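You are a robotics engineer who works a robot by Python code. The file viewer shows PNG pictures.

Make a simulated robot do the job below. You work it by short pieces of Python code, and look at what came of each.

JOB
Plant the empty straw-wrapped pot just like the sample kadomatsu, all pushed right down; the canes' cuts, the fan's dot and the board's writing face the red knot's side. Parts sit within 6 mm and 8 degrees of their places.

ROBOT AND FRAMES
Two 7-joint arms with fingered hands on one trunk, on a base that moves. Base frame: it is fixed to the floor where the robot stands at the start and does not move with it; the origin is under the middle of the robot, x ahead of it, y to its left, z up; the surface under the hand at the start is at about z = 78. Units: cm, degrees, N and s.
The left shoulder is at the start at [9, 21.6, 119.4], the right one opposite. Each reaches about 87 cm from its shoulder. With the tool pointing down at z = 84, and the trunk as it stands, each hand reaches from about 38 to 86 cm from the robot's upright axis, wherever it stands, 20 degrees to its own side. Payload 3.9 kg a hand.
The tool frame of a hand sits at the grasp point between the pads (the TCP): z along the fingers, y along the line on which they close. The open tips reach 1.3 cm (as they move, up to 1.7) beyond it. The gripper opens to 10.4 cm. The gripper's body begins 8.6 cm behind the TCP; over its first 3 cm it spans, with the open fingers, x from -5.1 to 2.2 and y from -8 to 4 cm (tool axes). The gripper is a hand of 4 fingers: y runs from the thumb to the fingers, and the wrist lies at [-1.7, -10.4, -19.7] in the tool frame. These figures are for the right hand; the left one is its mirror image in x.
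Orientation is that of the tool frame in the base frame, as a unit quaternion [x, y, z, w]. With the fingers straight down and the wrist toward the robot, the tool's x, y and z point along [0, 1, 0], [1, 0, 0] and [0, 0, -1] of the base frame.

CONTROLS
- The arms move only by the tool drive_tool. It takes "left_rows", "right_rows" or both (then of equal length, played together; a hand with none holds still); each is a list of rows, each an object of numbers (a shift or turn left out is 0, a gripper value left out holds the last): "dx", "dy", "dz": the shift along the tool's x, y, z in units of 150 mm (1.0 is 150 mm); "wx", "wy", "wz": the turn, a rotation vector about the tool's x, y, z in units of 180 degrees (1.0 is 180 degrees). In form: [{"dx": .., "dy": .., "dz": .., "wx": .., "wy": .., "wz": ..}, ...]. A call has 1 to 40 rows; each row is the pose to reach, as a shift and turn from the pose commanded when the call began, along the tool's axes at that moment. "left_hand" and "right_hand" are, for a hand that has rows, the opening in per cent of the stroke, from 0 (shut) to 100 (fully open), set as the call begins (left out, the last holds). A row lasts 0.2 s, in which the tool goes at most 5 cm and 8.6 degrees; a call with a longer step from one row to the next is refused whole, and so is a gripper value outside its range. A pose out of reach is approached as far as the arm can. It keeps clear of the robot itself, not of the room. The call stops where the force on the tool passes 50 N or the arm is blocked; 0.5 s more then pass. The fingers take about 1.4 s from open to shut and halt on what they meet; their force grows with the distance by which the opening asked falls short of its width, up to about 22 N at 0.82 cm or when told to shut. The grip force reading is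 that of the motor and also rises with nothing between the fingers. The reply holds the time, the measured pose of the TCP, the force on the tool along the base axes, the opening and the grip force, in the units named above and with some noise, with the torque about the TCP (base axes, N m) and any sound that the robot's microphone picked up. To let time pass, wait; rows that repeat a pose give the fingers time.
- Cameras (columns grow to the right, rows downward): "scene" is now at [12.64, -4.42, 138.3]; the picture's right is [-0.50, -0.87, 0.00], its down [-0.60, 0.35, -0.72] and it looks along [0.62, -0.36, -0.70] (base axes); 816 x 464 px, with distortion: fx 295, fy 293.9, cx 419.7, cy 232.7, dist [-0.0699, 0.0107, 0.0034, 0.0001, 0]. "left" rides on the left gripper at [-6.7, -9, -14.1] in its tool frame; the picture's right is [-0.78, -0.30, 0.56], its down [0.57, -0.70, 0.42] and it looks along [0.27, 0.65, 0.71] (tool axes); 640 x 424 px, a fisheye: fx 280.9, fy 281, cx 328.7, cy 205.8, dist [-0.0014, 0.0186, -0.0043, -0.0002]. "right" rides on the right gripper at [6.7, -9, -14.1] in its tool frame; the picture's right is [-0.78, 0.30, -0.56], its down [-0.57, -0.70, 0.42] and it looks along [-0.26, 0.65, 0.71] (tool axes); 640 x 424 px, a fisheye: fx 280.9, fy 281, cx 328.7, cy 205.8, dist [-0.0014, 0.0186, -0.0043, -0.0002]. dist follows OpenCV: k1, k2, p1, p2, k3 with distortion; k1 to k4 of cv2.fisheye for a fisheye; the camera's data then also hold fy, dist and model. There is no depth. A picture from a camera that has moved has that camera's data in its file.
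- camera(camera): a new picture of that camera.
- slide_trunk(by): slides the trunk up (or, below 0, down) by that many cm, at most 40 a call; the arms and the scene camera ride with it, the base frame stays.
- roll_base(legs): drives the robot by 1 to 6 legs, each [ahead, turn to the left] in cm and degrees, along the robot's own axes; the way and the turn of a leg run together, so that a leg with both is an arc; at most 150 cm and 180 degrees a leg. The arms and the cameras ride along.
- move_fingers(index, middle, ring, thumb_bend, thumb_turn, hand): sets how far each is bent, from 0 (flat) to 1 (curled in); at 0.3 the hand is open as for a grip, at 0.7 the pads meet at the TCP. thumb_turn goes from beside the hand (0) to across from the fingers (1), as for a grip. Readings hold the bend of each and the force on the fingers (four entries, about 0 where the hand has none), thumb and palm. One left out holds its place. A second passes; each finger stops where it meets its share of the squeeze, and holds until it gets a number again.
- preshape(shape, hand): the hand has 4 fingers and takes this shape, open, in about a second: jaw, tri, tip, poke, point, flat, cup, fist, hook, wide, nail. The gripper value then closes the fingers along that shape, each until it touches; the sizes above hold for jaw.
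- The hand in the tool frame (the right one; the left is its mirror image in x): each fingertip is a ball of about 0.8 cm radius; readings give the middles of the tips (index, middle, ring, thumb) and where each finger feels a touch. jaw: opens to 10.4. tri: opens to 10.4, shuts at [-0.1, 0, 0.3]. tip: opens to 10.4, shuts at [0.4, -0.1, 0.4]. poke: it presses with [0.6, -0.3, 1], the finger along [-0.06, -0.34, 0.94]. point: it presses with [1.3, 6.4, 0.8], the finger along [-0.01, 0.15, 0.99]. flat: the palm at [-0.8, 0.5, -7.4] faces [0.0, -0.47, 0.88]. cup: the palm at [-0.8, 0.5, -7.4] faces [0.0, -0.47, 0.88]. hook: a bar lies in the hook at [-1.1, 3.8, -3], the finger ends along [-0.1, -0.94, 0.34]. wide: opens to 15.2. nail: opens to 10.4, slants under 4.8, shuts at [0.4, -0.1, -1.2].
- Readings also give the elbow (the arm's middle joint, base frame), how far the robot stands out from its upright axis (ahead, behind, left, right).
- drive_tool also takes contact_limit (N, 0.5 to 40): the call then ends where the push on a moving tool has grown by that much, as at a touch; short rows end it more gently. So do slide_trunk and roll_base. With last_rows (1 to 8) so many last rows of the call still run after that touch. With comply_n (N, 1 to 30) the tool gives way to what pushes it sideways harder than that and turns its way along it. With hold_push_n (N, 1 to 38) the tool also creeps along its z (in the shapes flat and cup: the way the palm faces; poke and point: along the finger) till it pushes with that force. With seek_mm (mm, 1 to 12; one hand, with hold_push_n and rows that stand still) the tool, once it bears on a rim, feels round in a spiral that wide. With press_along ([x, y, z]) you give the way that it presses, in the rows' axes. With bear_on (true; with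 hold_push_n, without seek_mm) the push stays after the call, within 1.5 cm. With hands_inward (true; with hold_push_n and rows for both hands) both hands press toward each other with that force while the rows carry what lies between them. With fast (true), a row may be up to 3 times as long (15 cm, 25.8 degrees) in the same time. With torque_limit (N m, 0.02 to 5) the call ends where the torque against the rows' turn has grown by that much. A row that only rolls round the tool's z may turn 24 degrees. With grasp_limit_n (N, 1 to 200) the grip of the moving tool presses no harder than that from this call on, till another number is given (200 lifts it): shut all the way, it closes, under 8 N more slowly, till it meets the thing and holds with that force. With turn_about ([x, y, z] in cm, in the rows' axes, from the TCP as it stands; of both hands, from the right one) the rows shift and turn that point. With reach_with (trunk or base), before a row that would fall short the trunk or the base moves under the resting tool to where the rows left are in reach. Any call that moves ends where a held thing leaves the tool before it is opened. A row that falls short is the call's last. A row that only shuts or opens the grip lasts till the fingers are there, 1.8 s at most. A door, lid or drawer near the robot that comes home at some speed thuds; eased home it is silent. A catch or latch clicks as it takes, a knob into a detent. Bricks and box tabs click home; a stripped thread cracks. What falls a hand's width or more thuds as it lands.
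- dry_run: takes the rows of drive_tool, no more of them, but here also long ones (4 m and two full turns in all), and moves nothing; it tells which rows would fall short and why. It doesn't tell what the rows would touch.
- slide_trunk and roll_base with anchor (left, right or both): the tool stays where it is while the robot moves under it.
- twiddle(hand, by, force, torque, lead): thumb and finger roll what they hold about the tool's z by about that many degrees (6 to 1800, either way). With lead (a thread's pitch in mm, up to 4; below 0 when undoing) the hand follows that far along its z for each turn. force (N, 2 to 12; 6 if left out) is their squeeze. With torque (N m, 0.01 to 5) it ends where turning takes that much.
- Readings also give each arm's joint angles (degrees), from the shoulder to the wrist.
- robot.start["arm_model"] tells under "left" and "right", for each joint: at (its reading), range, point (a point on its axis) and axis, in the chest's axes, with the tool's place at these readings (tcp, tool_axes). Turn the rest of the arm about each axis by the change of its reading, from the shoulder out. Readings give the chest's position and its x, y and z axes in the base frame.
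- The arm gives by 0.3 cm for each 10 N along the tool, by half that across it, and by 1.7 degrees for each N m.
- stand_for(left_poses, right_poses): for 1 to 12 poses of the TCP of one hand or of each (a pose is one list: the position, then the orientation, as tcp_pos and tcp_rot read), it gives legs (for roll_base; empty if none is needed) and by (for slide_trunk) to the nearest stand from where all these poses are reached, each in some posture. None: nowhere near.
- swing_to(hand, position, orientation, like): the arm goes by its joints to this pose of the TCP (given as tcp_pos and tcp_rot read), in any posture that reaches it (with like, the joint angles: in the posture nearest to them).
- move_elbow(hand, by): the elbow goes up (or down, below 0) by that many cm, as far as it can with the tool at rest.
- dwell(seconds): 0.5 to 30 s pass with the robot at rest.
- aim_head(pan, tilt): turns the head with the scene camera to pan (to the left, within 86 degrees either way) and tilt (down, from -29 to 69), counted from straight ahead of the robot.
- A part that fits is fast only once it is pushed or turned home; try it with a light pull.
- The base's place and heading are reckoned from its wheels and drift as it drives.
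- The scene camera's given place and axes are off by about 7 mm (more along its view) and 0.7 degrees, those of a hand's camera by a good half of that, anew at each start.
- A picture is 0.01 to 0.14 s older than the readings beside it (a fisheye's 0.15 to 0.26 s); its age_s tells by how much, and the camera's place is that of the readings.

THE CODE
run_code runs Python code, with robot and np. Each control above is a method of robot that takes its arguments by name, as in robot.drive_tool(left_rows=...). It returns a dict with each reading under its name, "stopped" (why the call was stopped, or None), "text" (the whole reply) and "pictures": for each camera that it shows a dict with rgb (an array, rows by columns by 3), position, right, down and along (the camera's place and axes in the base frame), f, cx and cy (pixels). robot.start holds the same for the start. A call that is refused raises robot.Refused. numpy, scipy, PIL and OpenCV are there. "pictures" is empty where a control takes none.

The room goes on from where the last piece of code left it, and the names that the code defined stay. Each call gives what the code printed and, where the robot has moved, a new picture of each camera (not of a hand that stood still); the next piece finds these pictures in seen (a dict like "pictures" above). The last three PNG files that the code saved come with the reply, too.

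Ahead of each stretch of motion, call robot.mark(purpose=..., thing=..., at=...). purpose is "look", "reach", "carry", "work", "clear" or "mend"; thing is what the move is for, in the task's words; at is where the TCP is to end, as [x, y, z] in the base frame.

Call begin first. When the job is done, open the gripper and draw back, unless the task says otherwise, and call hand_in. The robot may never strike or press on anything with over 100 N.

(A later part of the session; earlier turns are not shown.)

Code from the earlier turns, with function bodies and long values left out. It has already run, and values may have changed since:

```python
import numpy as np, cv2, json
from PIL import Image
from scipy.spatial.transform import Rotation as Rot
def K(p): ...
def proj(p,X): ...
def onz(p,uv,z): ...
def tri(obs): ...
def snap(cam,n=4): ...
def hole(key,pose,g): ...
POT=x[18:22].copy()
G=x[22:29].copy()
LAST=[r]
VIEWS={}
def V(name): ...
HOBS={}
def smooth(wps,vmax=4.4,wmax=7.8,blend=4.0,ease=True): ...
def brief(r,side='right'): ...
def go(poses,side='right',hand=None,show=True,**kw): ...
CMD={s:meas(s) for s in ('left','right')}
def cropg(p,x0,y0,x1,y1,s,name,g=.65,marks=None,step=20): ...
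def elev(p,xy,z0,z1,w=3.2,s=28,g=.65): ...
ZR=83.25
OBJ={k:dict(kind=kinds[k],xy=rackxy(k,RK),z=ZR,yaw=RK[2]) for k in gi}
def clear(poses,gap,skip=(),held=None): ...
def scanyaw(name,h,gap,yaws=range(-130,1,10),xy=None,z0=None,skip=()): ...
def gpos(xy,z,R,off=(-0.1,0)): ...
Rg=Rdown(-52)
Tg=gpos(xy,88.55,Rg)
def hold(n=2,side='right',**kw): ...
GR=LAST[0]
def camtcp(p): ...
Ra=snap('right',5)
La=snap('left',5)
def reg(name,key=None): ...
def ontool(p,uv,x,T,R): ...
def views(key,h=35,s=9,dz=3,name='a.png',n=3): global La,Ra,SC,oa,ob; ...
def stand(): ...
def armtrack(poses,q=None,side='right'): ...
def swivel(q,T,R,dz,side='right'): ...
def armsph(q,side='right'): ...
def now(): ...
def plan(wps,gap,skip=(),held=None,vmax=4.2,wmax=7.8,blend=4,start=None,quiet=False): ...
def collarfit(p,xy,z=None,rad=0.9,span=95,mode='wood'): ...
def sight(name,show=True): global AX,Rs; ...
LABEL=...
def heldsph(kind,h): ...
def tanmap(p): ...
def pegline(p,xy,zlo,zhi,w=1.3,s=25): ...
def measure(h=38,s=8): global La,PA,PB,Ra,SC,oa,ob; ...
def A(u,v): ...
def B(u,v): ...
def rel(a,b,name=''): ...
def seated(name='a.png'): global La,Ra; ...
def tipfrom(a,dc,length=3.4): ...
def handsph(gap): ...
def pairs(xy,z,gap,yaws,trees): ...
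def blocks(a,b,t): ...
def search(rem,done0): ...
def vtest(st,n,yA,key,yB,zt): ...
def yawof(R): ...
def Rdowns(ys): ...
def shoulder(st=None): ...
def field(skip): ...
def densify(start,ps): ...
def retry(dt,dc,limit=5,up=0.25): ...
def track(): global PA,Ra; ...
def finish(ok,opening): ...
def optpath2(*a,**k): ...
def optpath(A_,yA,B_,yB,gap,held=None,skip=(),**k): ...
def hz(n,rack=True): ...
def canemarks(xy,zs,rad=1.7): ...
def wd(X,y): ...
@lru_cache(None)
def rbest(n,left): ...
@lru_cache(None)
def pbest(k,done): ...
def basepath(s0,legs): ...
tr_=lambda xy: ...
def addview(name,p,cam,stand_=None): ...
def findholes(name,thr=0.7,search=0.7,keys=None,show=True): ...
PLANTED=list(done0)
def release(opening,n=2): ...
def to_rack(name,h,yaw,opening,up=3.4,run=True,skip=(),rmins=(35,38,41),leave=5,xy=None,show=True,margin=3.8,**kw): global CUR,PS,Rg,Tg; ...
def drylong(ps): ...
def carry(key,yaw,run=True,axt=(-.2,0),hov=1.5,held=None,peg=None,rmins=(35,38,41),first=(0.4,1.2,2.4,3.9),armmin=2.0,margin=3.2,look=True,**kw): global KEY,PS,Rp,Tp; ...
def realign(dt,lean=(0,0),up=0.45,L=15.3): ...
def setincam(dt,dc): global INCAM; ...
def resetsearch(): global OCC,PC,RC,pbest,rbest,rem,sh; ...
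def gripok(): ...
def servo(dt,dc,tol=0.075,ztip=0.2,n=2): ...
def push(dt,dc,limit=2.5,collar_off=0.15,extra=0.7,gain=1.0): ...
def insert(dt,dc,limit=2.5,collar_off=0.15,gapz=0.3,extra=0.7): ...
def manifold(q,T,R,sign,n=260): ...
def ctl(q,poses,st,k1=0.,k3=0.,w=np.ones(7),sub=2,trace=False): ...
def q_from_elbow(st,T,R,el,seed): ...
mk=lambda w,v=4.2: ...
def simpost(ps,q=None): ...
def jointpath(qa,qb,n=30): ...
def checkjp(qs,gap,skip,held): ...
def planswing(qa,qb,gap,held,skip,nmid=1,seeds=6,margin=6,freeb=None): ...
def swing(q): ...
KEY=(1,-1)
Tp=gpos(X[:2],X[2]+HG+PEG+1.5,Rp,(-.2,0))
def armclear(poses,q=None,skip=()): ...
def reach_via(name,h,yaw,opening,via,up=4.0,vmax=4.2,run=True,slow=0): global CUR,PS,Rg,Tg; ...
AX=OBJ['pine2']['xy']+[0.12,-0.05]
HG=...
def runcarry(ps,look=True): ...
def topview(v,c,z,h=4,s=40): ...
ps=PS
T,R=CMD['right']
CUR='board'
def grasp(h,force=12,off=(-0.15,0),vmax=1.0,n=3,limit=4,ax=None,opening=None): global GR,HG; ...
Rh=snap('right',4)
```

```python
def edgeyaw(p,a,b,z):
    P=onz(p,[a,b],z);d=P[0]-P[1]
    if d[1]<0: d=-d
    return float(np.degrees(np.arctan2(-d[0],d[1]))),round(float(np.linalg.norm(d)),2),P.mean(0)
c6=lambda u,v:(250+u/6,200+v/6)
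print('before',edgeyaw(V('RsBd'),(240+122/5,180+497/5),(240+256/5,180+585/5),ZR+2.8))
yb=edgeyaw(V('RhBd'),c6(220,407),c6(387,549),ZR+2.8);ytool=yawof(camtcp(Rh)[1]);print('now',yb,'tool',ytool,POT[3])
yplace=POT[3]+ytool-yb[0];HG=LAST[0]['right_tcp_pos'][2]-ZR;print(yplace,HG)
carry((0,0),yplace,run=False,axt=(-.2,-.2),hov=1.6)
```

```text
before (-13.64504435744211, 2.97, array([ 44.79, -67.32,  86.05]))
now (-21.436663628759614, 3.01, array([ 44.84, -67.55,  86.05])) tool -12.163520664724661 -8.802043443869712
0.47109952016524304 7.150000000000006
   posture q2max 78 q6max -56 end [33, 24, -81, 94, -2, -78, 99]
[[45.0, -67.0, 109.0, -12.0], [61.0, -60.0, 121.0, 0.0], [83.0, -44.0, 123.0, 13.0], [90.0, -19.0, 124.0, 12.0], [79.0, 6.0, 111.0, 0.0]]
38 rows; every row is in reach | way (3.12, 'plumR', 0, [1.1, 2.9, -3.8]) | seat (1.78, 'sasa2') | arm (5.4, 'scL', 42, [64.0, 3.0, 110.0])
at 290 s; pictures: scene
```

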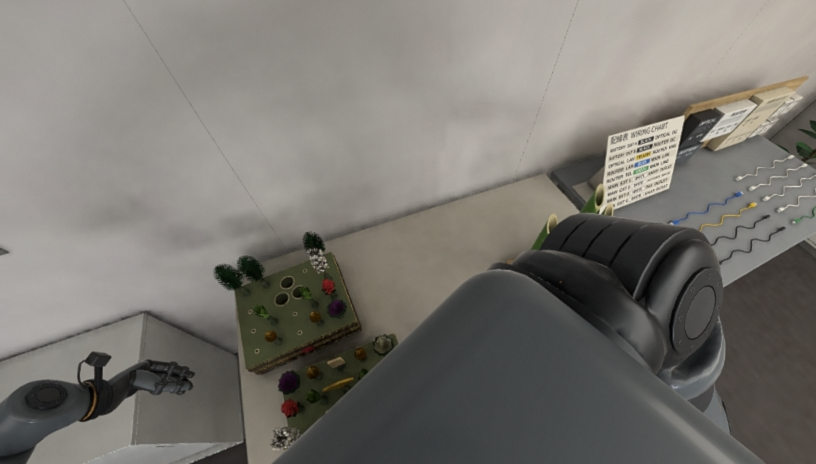

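```python
import inspect
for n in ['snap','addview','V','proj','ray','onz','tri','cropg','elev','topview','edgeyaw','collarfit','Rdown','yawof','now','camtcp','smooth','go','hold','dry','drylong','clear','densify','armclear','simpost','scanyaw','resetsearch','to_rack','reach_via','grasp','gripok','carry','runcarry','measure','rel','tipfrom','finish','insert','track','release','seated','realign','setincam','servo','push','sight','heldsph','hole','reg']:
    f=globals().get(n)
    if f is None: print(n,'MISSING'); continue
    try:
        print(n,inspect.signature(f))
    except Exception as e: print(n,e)
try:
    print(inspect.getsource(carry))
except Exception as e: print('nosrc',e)
print(OBJ); print(PLANTED); print(now())
print(KEY,CUR,HG,Tp)
```

```text
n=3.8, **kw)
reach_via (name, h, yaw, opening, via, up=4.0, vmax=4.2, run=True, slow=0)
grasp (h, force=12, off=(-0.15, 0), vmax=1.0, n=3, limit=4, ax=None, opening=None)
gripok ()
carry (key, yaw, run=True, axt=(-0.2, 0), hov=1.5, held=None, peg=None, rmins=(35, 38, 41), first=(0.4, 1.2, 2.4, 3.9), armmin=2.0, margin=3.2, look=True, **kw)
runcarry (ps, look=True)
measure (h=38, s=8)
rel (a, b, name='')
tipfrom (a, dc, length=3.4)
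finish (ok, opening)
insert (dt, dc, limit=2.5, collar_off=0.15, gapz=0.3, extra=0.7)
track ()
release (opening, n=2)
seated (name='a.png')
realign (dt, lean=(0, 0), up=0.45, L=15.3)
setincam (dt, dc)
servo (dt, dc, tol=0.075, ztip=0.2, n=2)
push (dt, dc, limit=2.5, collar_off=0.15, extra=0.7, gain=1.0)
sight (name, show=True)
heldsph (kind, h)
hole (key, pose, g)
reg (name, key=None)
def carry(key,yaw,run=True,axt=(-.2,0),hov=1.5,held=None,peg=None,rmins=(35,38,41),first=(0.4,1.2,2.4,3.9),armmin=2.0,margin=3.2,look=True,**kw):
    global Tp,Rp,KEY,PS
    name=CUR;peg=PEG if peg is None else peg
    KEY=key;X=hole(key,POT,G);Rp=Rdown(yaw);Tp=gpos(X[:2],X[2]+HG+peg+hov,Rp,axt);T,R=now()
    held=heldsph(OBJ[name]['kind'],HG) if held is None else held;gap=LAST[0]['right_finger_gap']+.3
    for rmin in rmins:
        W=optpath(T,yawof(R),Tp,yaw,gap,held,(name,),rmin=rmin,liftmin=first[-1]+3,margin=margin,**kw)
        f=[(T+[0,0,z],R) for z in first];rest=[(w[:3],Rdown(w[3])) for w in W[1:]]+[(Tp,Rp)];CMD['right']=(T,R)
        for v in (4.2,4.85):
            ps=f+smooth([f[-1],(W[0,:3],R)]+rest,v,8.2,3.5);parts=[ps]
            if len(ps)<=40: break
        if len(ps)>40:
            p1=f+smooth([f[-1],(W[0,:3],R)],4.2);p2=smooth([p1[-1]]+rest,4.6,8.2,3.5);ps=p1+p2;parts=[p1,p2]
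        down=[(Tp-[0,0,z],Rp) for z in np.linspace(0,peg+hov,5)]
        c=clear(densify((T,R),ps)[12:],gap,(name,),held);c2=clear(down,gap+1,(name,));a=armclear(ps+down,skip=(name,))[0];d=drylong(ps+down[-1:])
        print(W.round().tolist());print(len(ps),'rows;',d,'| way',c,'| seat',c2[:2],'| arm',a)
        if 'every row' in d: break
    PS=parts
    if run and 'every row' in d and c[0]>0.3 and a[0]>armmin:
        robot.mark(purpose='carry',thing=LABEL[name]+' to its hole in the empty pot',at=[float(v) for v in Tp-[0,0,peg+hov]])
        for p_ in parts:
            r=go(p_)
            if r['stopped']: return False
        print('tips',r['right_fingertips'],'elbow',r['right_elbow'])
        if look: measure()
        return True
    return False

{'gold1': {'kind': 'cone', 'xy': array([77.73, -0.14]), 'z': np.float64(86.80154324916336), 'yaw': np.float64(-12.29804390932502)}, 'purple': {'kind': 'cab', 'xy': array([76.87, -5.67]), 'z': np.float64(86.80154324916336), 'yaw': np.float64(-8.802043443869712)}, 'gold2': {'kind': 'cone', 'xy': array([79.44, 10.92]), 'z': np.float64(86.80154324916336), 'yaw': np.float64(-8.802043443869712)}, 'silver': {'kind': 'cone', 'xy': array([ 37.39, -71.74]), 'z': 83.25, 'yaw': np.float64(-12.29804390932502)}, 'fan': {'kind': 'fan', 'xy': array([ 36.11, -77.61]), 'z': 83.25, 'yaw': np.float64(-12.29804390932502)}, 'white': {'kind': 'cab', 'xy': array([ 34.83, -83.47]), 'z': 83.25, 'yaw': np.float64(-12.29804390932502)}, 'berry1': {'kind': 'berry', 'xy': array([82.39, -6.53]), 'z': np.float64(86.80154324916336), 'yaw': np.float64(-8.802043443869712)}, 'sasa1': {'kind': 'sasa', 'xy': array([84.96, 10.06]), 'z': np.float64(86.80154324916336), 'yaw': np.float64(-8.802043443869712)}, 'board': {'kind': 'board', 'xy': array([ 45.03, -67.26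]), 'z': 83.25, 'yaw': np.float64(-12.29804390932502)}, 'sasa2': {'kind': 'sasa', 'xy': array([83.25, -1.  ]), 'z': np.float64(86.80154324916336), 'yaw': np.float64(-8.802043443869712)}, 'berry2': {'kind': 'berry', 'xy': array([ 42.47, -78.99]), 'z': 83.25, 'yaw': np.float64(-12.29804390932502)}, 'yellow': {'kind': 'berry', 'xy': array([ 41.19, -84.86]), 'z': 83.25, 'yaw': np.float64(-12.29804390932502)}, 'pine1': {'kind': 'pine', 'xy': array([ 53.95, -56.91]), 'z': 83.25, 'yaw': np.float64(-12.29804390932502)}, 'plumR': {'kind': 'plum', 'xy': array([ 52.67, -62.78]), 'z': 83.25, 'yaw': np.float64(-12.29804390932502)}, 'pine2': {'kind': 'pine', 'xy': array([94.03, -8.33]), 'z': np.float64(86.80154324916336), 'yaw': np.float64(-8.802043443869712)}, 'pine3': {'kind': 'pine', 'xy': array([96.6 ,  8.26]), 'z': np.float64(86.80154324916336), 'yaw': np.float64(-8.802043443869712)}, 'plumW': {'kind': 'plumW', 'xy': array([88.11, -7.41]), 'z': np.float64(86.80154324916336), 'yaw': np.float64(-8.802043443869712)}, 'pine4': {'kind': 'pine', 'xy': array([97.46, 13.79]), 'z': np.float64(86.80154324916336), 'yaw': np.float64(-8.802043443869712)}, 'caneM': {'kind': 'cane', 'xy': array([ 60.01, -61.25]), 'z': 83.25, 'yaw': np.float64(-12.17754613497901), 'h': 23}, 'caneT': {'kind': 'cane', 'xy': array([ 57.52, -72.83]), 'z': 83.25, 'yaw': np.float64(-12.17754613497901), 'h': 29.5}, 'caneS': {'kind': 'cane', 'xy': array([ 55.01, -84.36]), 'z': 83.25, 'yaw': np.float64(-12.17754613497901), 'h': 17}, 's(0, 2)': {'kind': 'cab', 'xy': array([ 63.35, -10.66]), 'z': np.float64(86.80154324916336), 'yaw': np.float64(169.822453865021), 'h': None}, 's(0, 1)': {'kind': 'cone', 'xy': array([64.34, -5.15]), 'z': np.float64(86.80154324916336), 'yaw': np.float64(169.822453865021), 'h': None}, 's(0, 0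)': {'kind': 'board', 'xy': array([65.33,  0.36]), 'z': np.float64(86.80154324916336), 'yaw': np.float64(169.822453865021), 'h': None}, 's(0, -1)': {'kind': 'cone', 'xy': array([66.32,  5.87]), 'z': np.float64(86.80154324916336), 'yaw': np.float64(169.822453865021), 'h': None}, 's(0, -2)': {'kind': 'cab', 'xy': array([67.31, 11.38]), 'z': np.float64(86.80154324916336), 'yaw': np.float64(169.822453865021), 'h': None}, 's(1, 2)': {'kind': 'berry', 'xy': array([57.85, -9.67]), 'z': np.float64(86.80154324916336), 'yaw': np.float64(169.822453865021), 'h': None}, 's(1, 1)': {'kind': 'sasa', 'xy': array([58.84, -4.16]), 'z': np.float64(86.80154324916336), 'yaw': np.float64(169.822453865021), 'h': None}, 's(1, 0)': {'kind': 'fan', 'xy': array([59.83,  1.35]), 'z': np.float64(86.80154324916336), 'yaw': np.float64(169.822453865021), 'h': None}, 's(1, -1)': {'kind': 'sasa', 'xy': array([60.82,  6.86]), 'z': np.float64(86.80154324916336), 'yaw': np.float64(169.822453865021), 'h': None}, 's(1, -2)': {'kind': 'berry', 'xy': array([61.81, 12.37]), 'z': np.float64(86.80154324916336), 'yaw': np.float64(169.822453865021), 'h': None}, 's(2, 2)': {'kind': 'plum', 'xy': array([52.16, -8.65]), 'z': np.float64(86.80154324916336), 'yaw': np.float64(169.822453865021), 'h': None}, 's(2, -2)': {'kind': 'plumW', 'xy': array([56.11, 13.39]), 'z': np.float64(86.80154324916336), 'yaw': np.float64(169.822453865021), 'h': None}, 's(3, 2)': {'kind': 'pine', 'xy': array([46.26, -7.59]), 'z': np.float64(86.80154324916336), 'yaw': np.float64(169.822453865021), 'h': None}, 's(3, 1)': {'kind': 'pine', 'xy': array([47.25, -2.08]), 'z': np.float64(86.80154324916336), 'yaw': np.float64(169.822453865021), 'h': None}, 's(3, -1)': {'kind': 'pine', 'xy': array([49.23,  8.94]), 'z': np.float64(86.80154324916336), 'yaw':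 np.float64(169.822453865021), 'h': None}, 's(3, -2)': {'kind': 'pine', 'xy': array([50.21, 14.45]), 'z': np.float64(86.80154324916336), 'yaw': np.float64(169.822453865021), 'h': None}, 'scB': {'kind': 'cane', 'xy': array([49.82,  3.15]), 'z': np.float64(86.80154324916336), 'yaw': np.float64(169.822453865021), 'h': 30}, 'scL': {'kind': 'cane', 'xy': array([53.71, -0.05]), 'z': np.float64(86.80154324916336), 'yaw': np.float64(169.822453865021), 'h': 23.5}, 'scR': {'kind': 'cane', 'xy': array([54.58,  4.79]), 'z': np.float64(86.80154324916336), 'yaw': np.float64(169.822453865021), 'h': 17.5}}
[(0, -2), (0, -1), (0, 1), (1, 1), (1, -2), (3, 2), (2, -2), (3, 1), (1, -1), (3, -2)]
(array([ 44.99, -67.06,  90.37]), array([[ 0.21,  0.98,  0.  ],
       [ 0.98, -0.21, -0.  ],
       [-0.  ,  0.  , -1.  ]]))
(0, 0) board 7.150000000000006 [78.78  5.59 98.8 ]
at 290 s; pictures: none, as the robot has not moved
```

```python
print(yplace)
ok=carry((0,0),yplace,run=True,axt=(-.2,-.2),hov=1.6);print(ok)
print(LAST[0]['right_finger forces'],LAST[0]['right_finger_gap'],LAST[0]['right_joint angles'])
if ok:
    cropg(Ra,220,130,420,330,4,'b.png')
```

```text
0.47109952016524304
   posture q2max 78 q6max -56 end [33, 24, -81, 94, -2, -78, 99]
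[[45.0, -67.0, 109.0, -12.0], [61.0, -60.0, 121.0, 0.0], [83.0, -44.0, 123.0, 13.0], [90.0, -19.0, 124.0, 12.0], [79.0, 6.0, 111.0, 0.0]]
38 rows; every row is in reach | way (3.12, 'plumR', 0, [1.1, 2.9, -3.8]) | seat (1.78, 'sasa2') | arm (5.4, 'scL', 42, [64.0, 3.0, 110.0])
t=297.7 stop=None pos=[78.82, 5.66, 98.66] F=[-0.6, 0.0, -1.0] M=[-0.02, -0.03, -0.01] gap=0.15 ff=[3.8, 3.8, 0.0, 0.1, 7.6, 0.1]
tips [[0.69, 0.74, 0.46], [-1.09, 0.47, 0.37], [-2.99, -0.39, -6.48], [-0.02, -0.98, 0.17]] elbow [59.96, -29.85, 119.59]
holes seen 3 7
True
[3.8, 3.8, 0.0, 0.1, 7.6, 0.1] 0.15 [27.9, 23.2, -72.1, 100.9, -3.9, -84.5, 89.3]
at 298 s; pictures: scene, right, a.png, b.png
```

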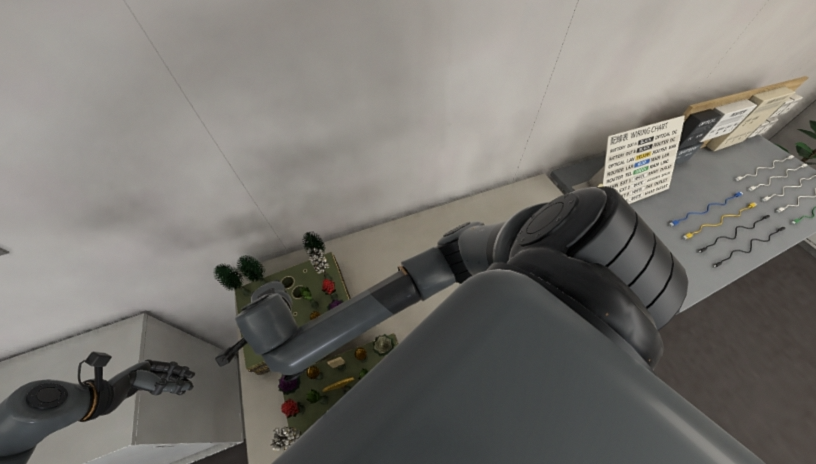

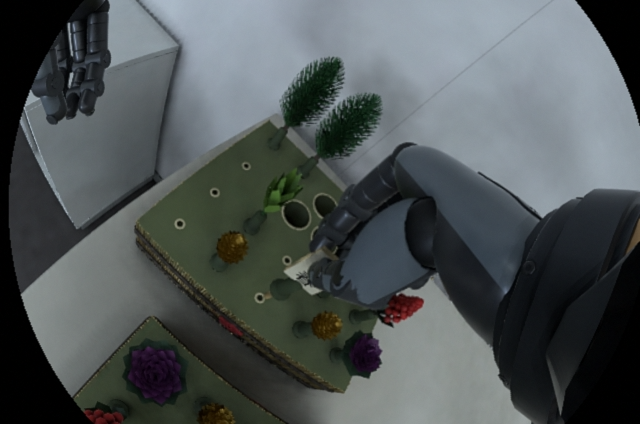

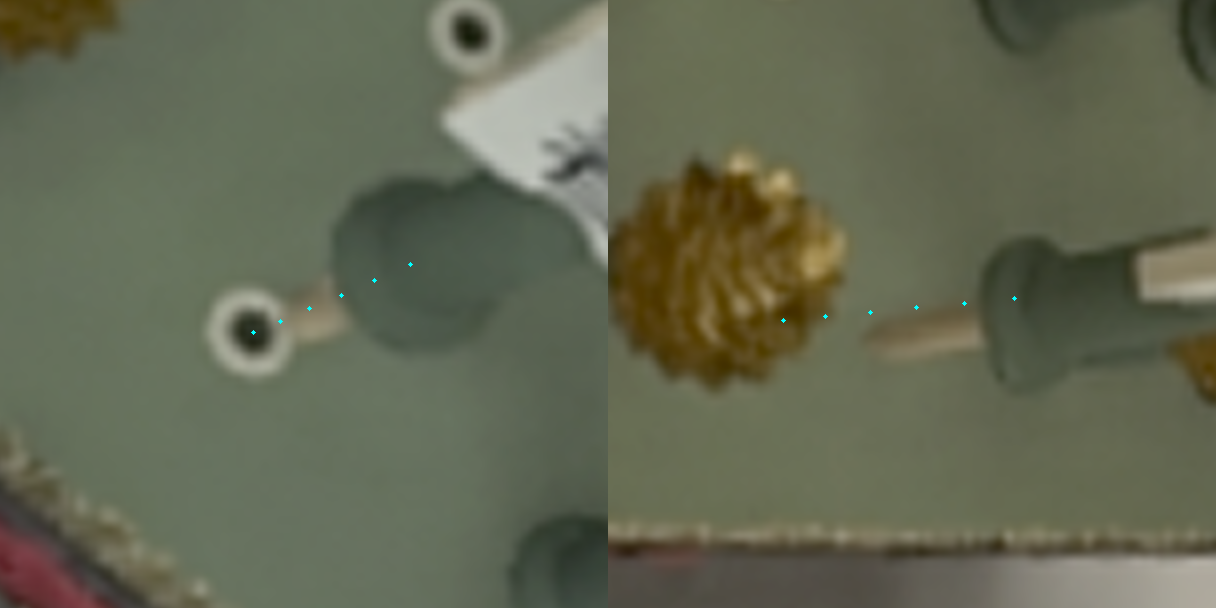

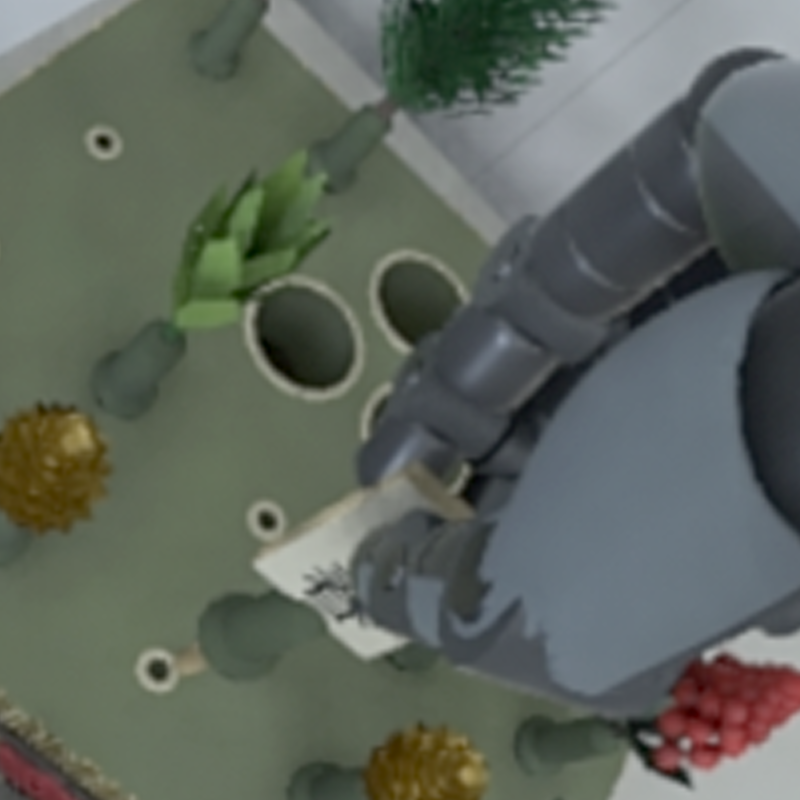

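```python
dt=rel((284,327),(866,345),'tip');dc=rel((400,268),(1012,316),'collar');tipfrom((284,327),dc)
zb=POT[2]+dc[2]+3
print(edgeyaw(PA,(220+254/4,130+563/4),(220+366/4,130+659/4),zb))
cropg(Ra,270,235,350,305,10,'b.png')
c=proj(PB,[hole(KEY,POT,G)+[0,0,10]])[0];cropg(La,c[0]-50,c[1]-35,c[0]+50,c[1]+35,8,'c.png');print(c,PB['position'])
```

```text
tip [-0.44  0.22  2.1 ] [0.02, 0.02]
collar [-0.19  0.14  5.1 ] [0.05, 0.05]
tip by right view [-0.28  0.1   1.7 ]
(-8.990421295951423, 3.0, array([78.62,  5.17, 94.9 ]))
[574.7  219.46] [ 79.37  29.38 113.99]
at 298 s; pictures: b.png, c.png
```

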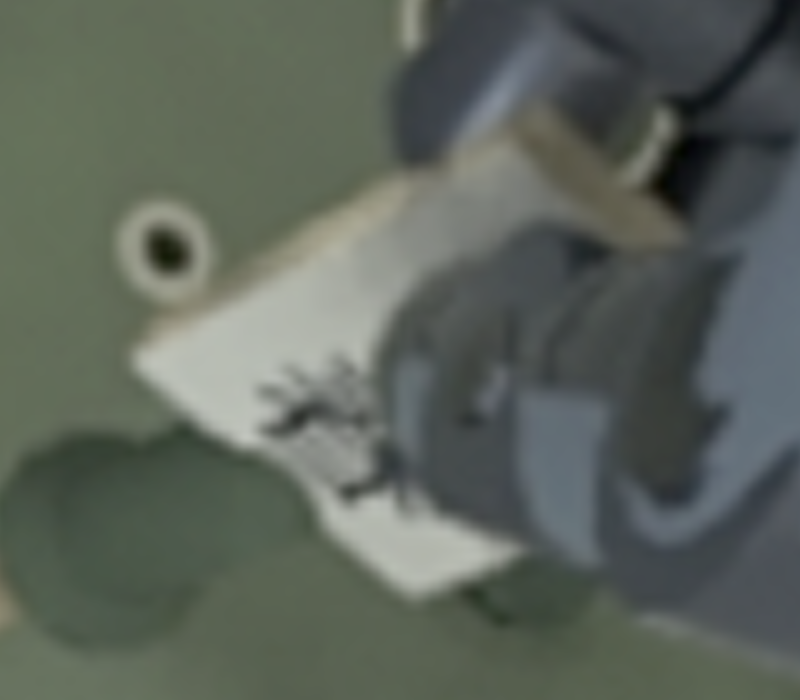

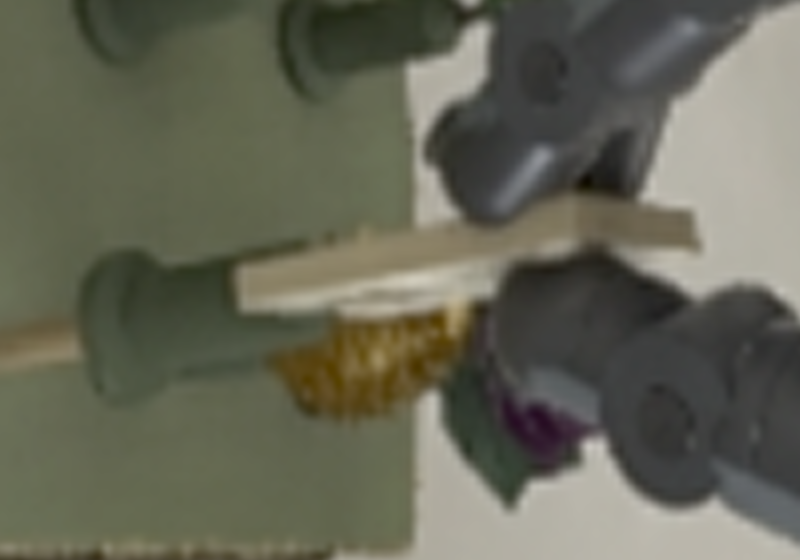

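```python
X=hole(KEY,POT,G)
b0,e0=tri([(PA,(283.0,271.2)),(PB,(554.45,223.2))]);b1,e1=tri([(PA,(321.0,248.5)),(PB,(596.3,215.1))])
print(b0-X,e0,b1-X,e1,(b1-b0)/(b1-b0)[2])
print(now(), CMD['right'])
Image.fromarray(np.hstack([elev(PB,X[:2],X[2]-1,X[2]+16,w=3,s=45),elev(PA,X[:2],X[2]-1,X[2]+16,w=3,s=45)])).save('a.png')
```

```text
[-0.06  1.44  8.54] [0.06, 0.06] [ 0.28  1.32 13.49] [0.12, 0.12] [ 0.07 -0.02  1.  ]
(array([78.9 ,  5.64, 98.65]), array([[-0.01,  1.  , -0.  ],
       [ 1.  ,  0.01, -0.  ],
       [-0.  , -0.  , -1.  ]])) (array([78.78,  5.59, 98.8 ]), array([[-0.01,  1.  ,  0.  ],
       [ 1.  ,  0.01,  0.  ],
       [ 0.  ,  0.  , -1.  ]]))
at 298 s; pictures: a.png
```

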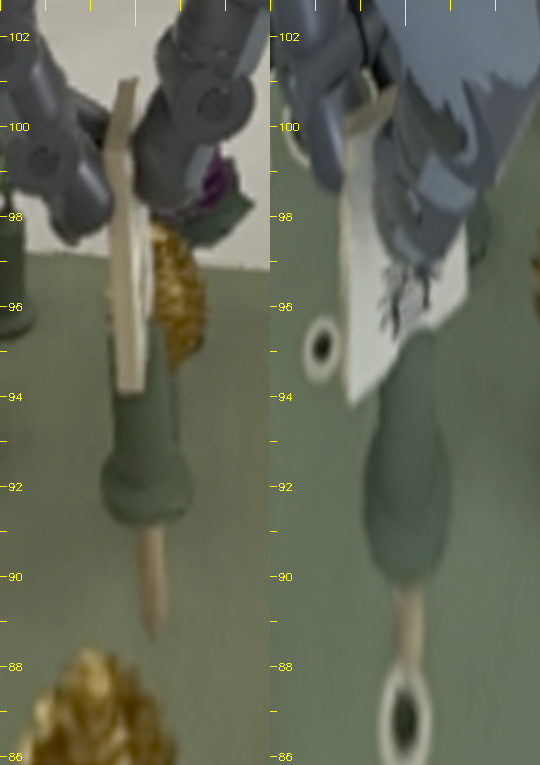

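```python
def insert2(dt,dc,slope=(0,0),dyaw=0,limit=2.5,collar_off=0.15,gapz=0.3,extra=0.7,tol=0.09):
    setincam(dt,dc);T,R=CMD['right'];X=hole(KEY,POT,G);tip=X+dt
    ax_=np.array([slope[0],slope[1],1.]);ax_/=np.linalg.norm(ax_);rv=np.cross(ax_,[0,0,1])+np.array([0,0,np.radians(dyaw)])
    def pose(u,dz):
        Q=Rot.from_rotvec(rv*u).as_matrix();return (tip+Q@(T-tip)-u*np.array([dt[0],dt[1],0])-[0,0,dz],Q@R)
    d0=max(0,dt[2]-gapz);T1=pose(1,0)[0]
    robot.mark(purpose='work',thing='push the '+LABEL[CUR]+' right down into its hole',at=[float(v) for v in T1-[0,0,dc[2]]])
    n=max(2,int(np.ceil(max(np.linalg.norm(T1-T)/0.5,np.degrees(np.linalg.norm(rv))/2.5))))
    go([pose(i/n,d0*.55*i/n) for i in range(1,n+1)]+[pose(1,d0*.85),pose(1,d0)],show=False)
    dt,dc=track();print('second look: tip',dt,'collar',dc,len(HOBS['Ra']));dt,dc=servo(dt,dc,tol=tol)
    return push(dt,dc,limit,collar_off,extra)
dt=np.array([-0.40,0.17,1.85]);dc=np.array([-0.21,0.14,5.1])
ok=insert2(dt,dc,slope=(0.055,-0.012));print(ok)
measure(h=30,s=10);cropg(Ra,270,235,350,305,10,'b.png')
```

```text
second look: tip [-0.04 -0.04 -0.05] collar [-0.04 -0.03  3.21] 5
stopped [78.7, 5.67, 93.94] F=[0.0, 0.1, 0.6] M=[0.0, -0.03, 0.02] gap=0.15 ff=[4.0, 3.9, 0.1, 0.0, 8.0, 0.0] | tip [-0.03  0.05 -3.46] collar [-0.03  0.06 -0.2 ]
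False
holes seen 4 7
at 302 s; pictures: scene, right, a.png, b.png
```

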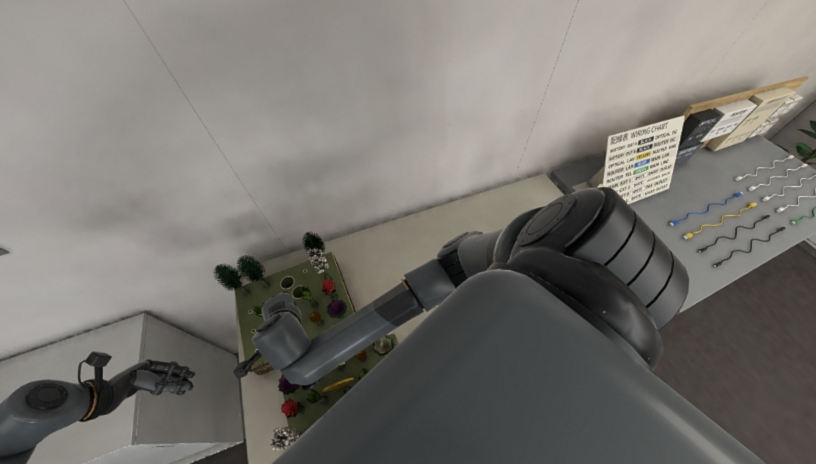

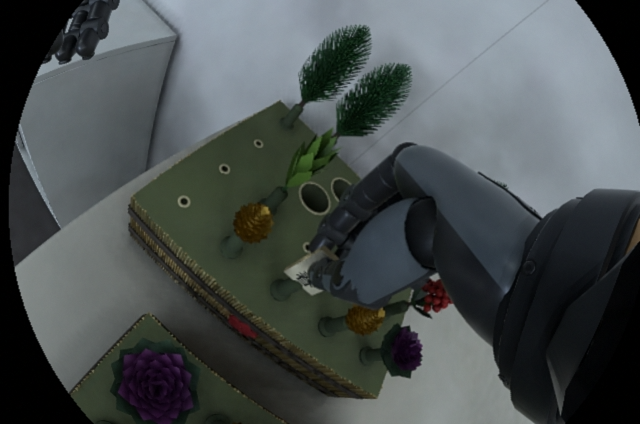

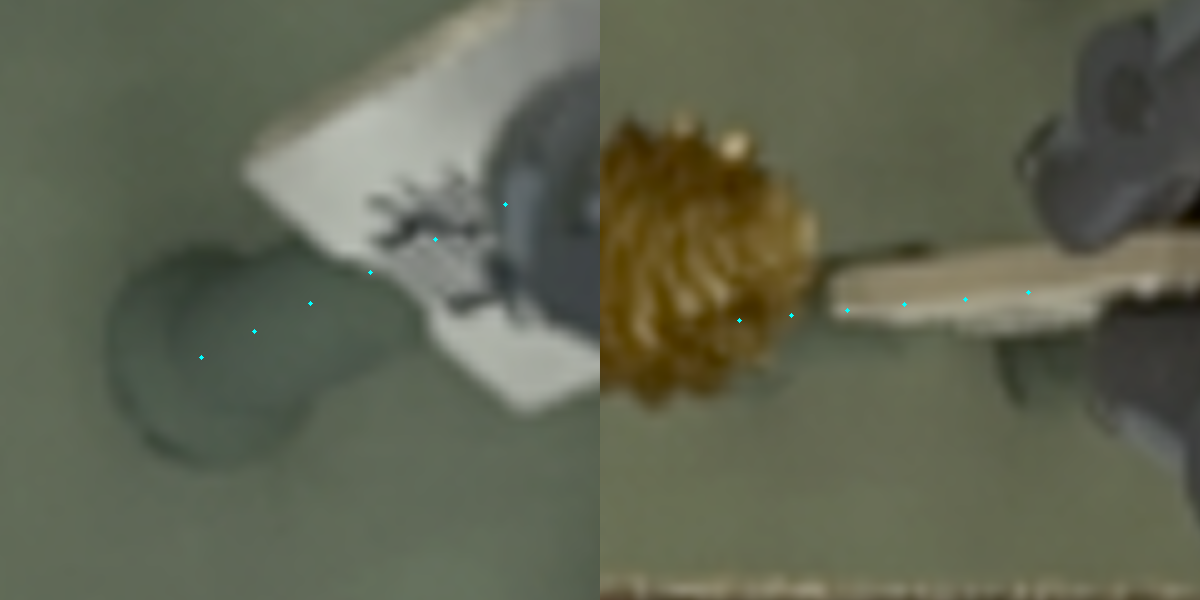

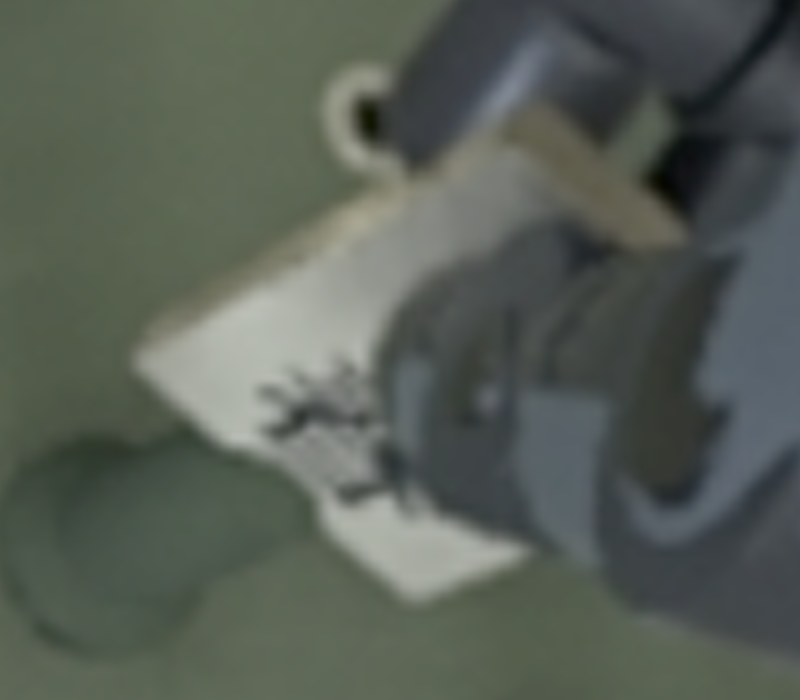

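```python
y=edgeyaw(PA,(270+13.1,235+36.1),(270+41.7,235+60.3),POT[2]+3.3);print(y)
if abs(y[0]+8.8)<3.5:
    release(24);seated()
    cropg(Ra,270,235,350,305,10,'b.png')
```

```text
(-8.793520176287709, 2.98, array([78.33,  5.31, 90.1 ]))
open 2.54 [-0.5, -0.3, 0.3]
at 304 s; pictures: scene, right, a.png, b.png
```

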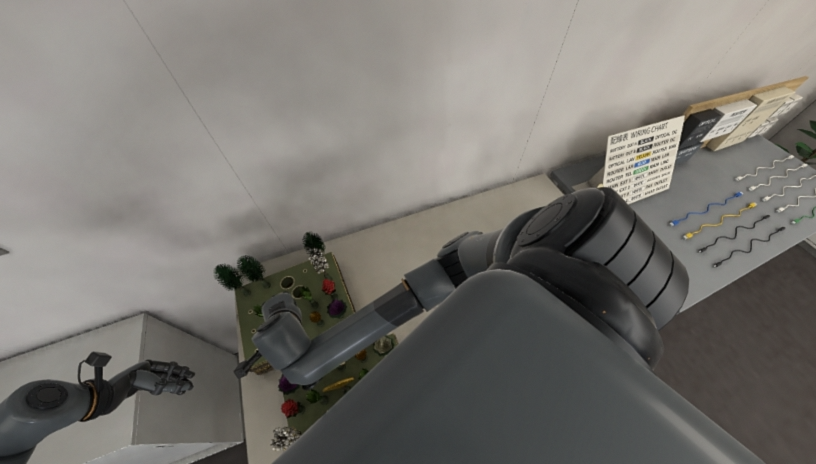

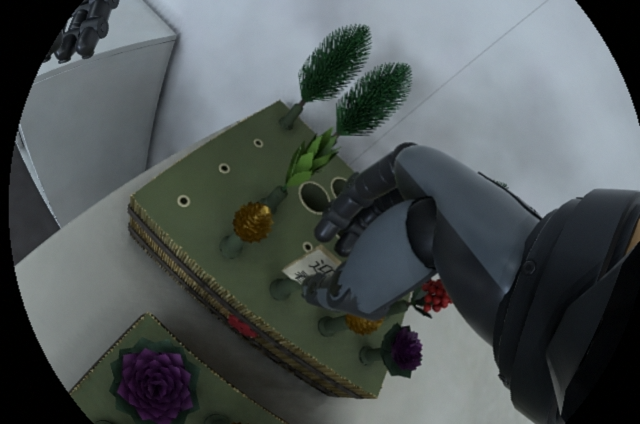

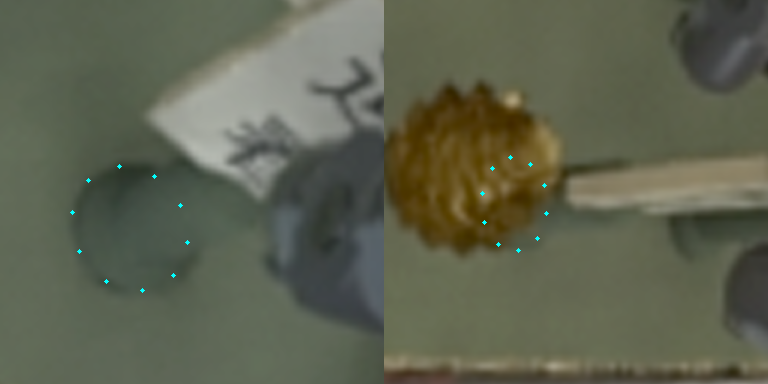

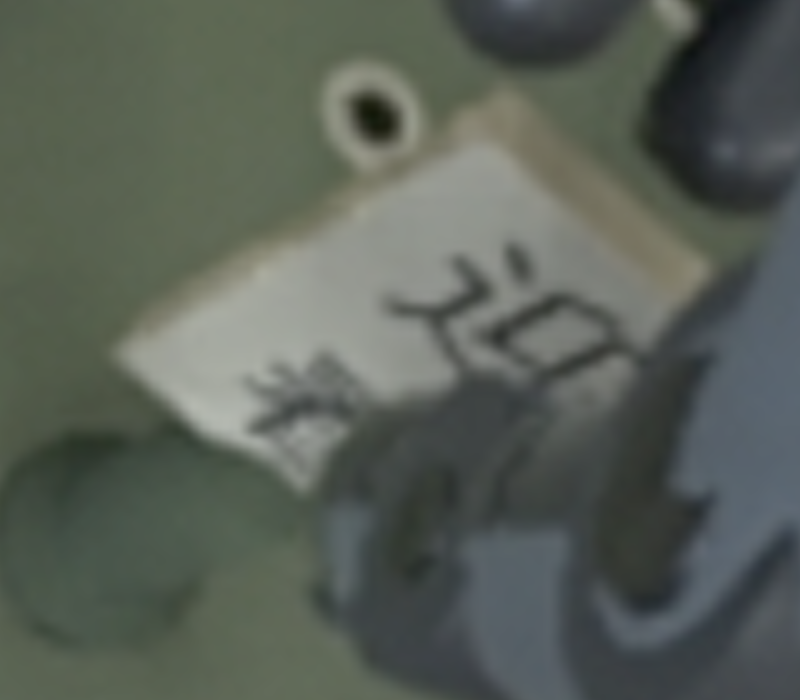

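```python
PA=reg('Ra',KEY);PB=reg('La',KEY);X=hole(KEY,POT,G)
print(edgeyaw(PA,(270+11.2,235+35.2),(270+30.5,235+49.5),POT[2]+3.3))
Image.fromarray(np.hstack([elev(PB,X[:2],X[2]-1,X[2]+12,w=3,s=55),elev(PA,X[:2],X[2]-1,X[2]+12,w=3,s=55)])).save('a.png')
print(list(VIEWS))
ims=[]
for v in ['RsBd','RsS1','RsP3','R6']:
    if v in VIEWS: ims.append(elev(V(v),OBJ['fan']['xy'],ZR-1,ZR+14,w=4.5,s=36))
Image.fromarray(np.hstack(ims)).save('b.png')
scanyaw('fan',10,2.6,yaws=[-12]);
print(to_rack('fan',10,-12,30,leave=7,up=3.5,run=False))
```

```text
(-4.241455548332087, 1.9, array([78.42,  5.95, 90.1 ]))
['S1', 'L1', 'R1', 'S2', 'S3', 'L3', 'R3', 'S4', 'L4', 'R4', 'L6', 'R6', 'R7', 'R8', 'R9', 'Ra', 'La', 'S7', 'RsG2', 'RsP', 'RsS1', 'RsB1', 'S8', 'L8', 'R8b', 'RsP4', 'RsPW', 'RsP3', 'RsS2', 'RsP2', 'RsBd', 'RhBd']
-12 (1.79, 'berry2', 0, [-1.1, 3.6, -1.1])
   posture q2max 146 q6max 59 end [84, 141, -146, 77, 52, 59, 27]
[[79.0, 6.0, 107.0, 0.0], [87.0, -23.0, 111.0, 15.0], [78.0, -45.0, 110.0, 14.0], [53.0, -62.0, 110.0, 0.0], [36.0, -78.0, 101.0, -12.0]]
34 rows; every row is in reach | leave (2.01, 'sasa2') | way (3.17, 'caneM', 60) | grip (1.6, 'berry2') | arm (-9, 'HIGH ELBOW', 0)
False
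at 304 s; pictures: scene, a.png, b.png
```

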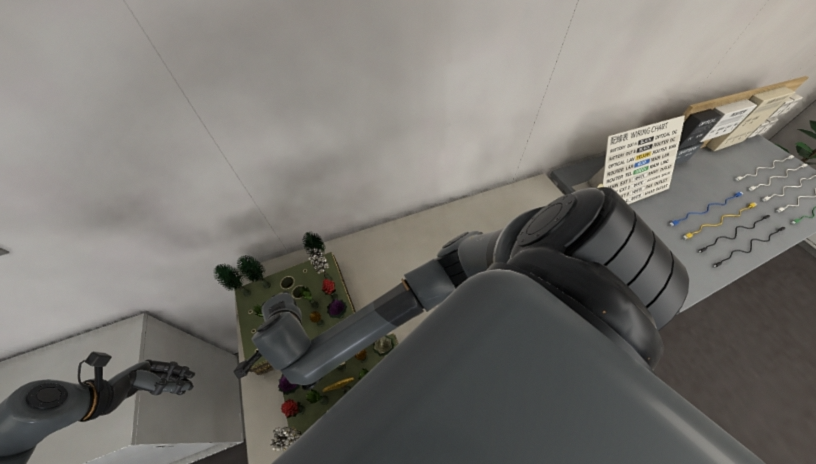

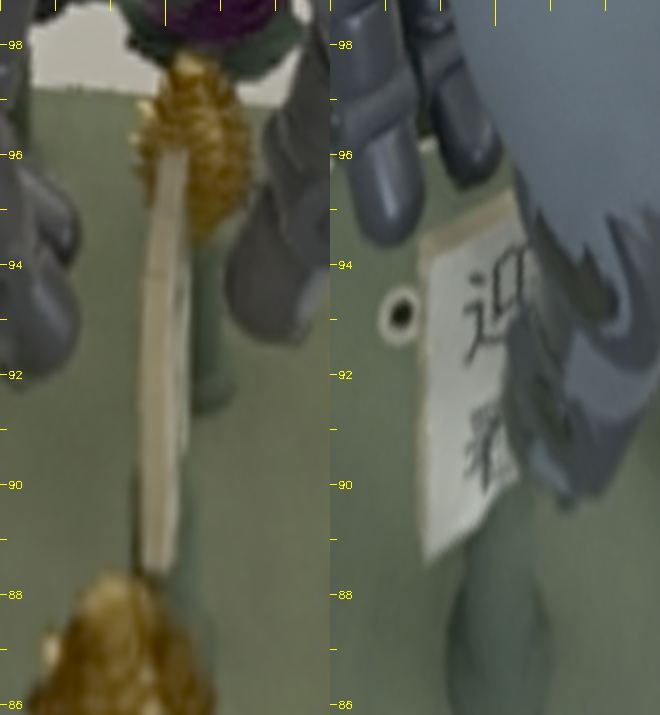

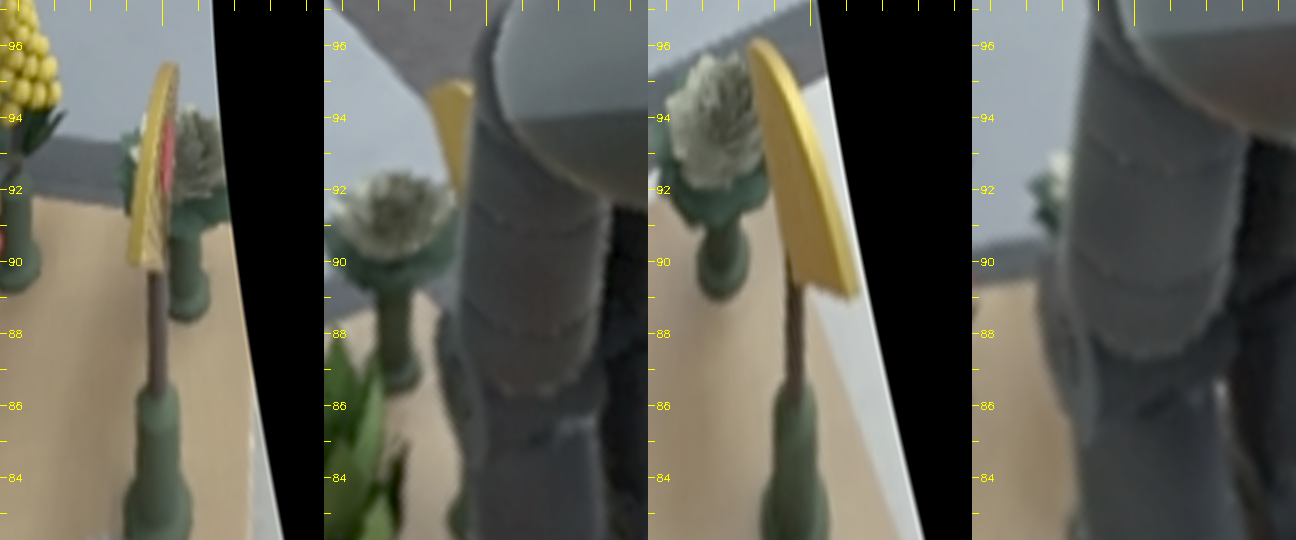

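```python
Ra=snap('right',10);La=snap('left',10);addview('Ra',Ra,'right',1);addview('La',La,'left',1);findholes('Ra',show=False);findholes('La',show=False)
PA=reg('Ra',KEY);PB=reg('La',KEY)
def boardpts(yaw,lean=(0,0),z0=3.35,zs=8.3,za=9.1,w=1.5,th=.22,X=None):
    X=hole((0,0),POT,G) if X is None else X
    Q=Rot.from_euler('z',yaw,degrees=True).as_matrix();P=[]
    for sx in (-th,th):
        for (y,z) in ((w,z0),(w,zs),(0,za),(-w,zs),(-w,z0)):
            P.append(X+Q@[sx,y,z]+np.array([lean[0],lean[1],0])*(z+3))
    return np.array(P)
m=boardpts(-8.8)
cropg(Ra,270,230,350,305,11,'b.png',marks=proj(PA,m))
c=proj(PB,[X+[0,0,6]])[0];print(c);cropg(La,c[0]-35,c[1]-15,c[0]+35,c[1]+15,18,'c.png',marks=proj(PB,m))
```

```text
[545.21 222.51]
at 304 s; pictures: b.png, c.png
```

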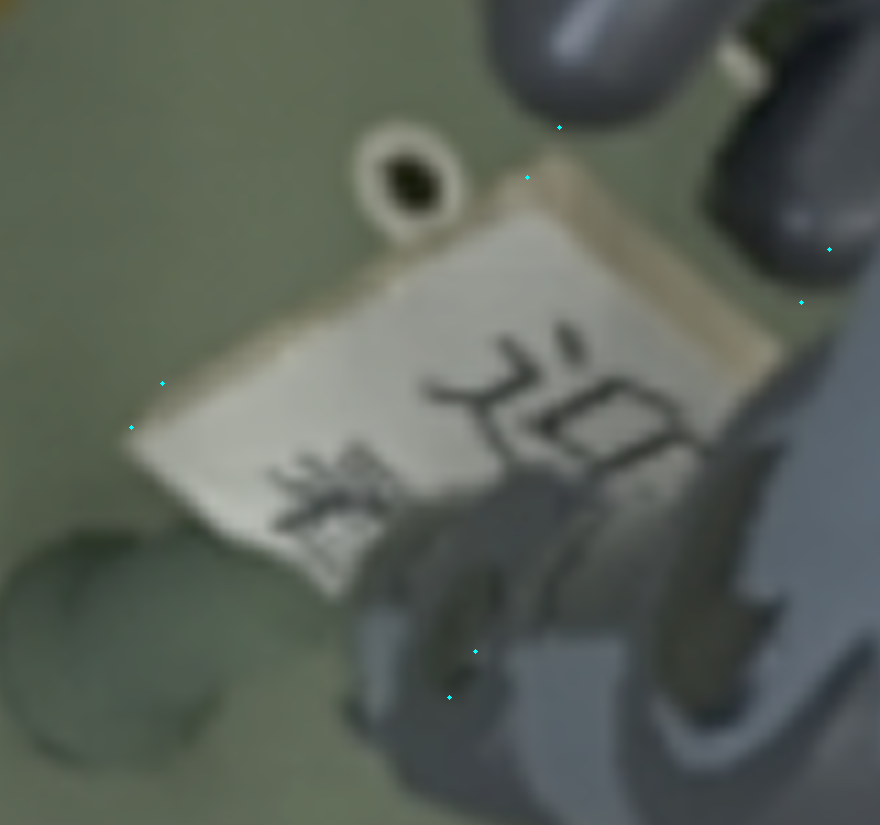

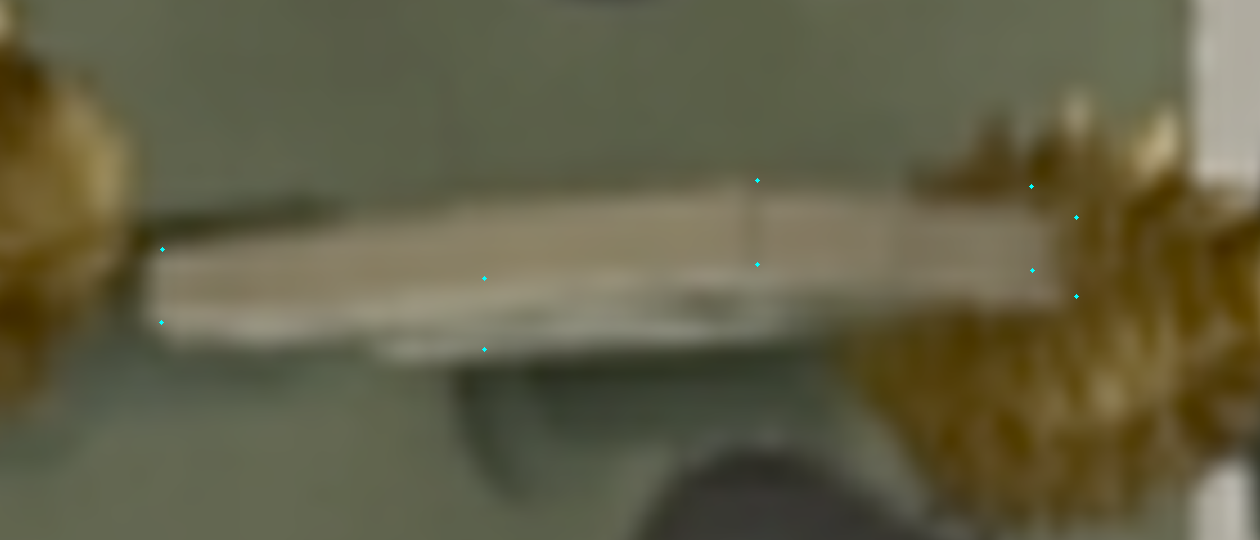

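```python
f=lambda x,y:(270+x/11,230+y/11)
print(edgeyaw(PA,f(552,150),f(785,350),POT[2]+8.3),edgeyaw(PA,f(530,207),f(740,395),POT[2]+8.3),edgeyaw(PA,f(122,442),f(335,600),POT[2]+3.3))
g=lambda x,y:(c[0]-35+x/18,c[1]-15+y/18)
print(edgeyaw(PB,g(752,228),g(1055,255),POT[2]+8.3))
print(LAST[0]['right_joint angles'],LAST[0]['right_elbow'])
```

```text
(-6.85682834248098, 1.86, array([78.75,  5.9 , 95.1 ])) (-8.703261795785924, 1.67, array([78.31,  6.  , 95.1 ])) (-4.278260330725779, 1.9, array([78.42,  5.95, 90.1 ]))
(-8.215077698808901, 2.83, array([78.59,  5.52, 95.1 ]))
[26.0, 21.0, -76.0, 92.0, -10.6, -78.6, 94.2] [58.98, -29.25, 118.73]
at 304 s; pictures: none, as the robot has not moved
```

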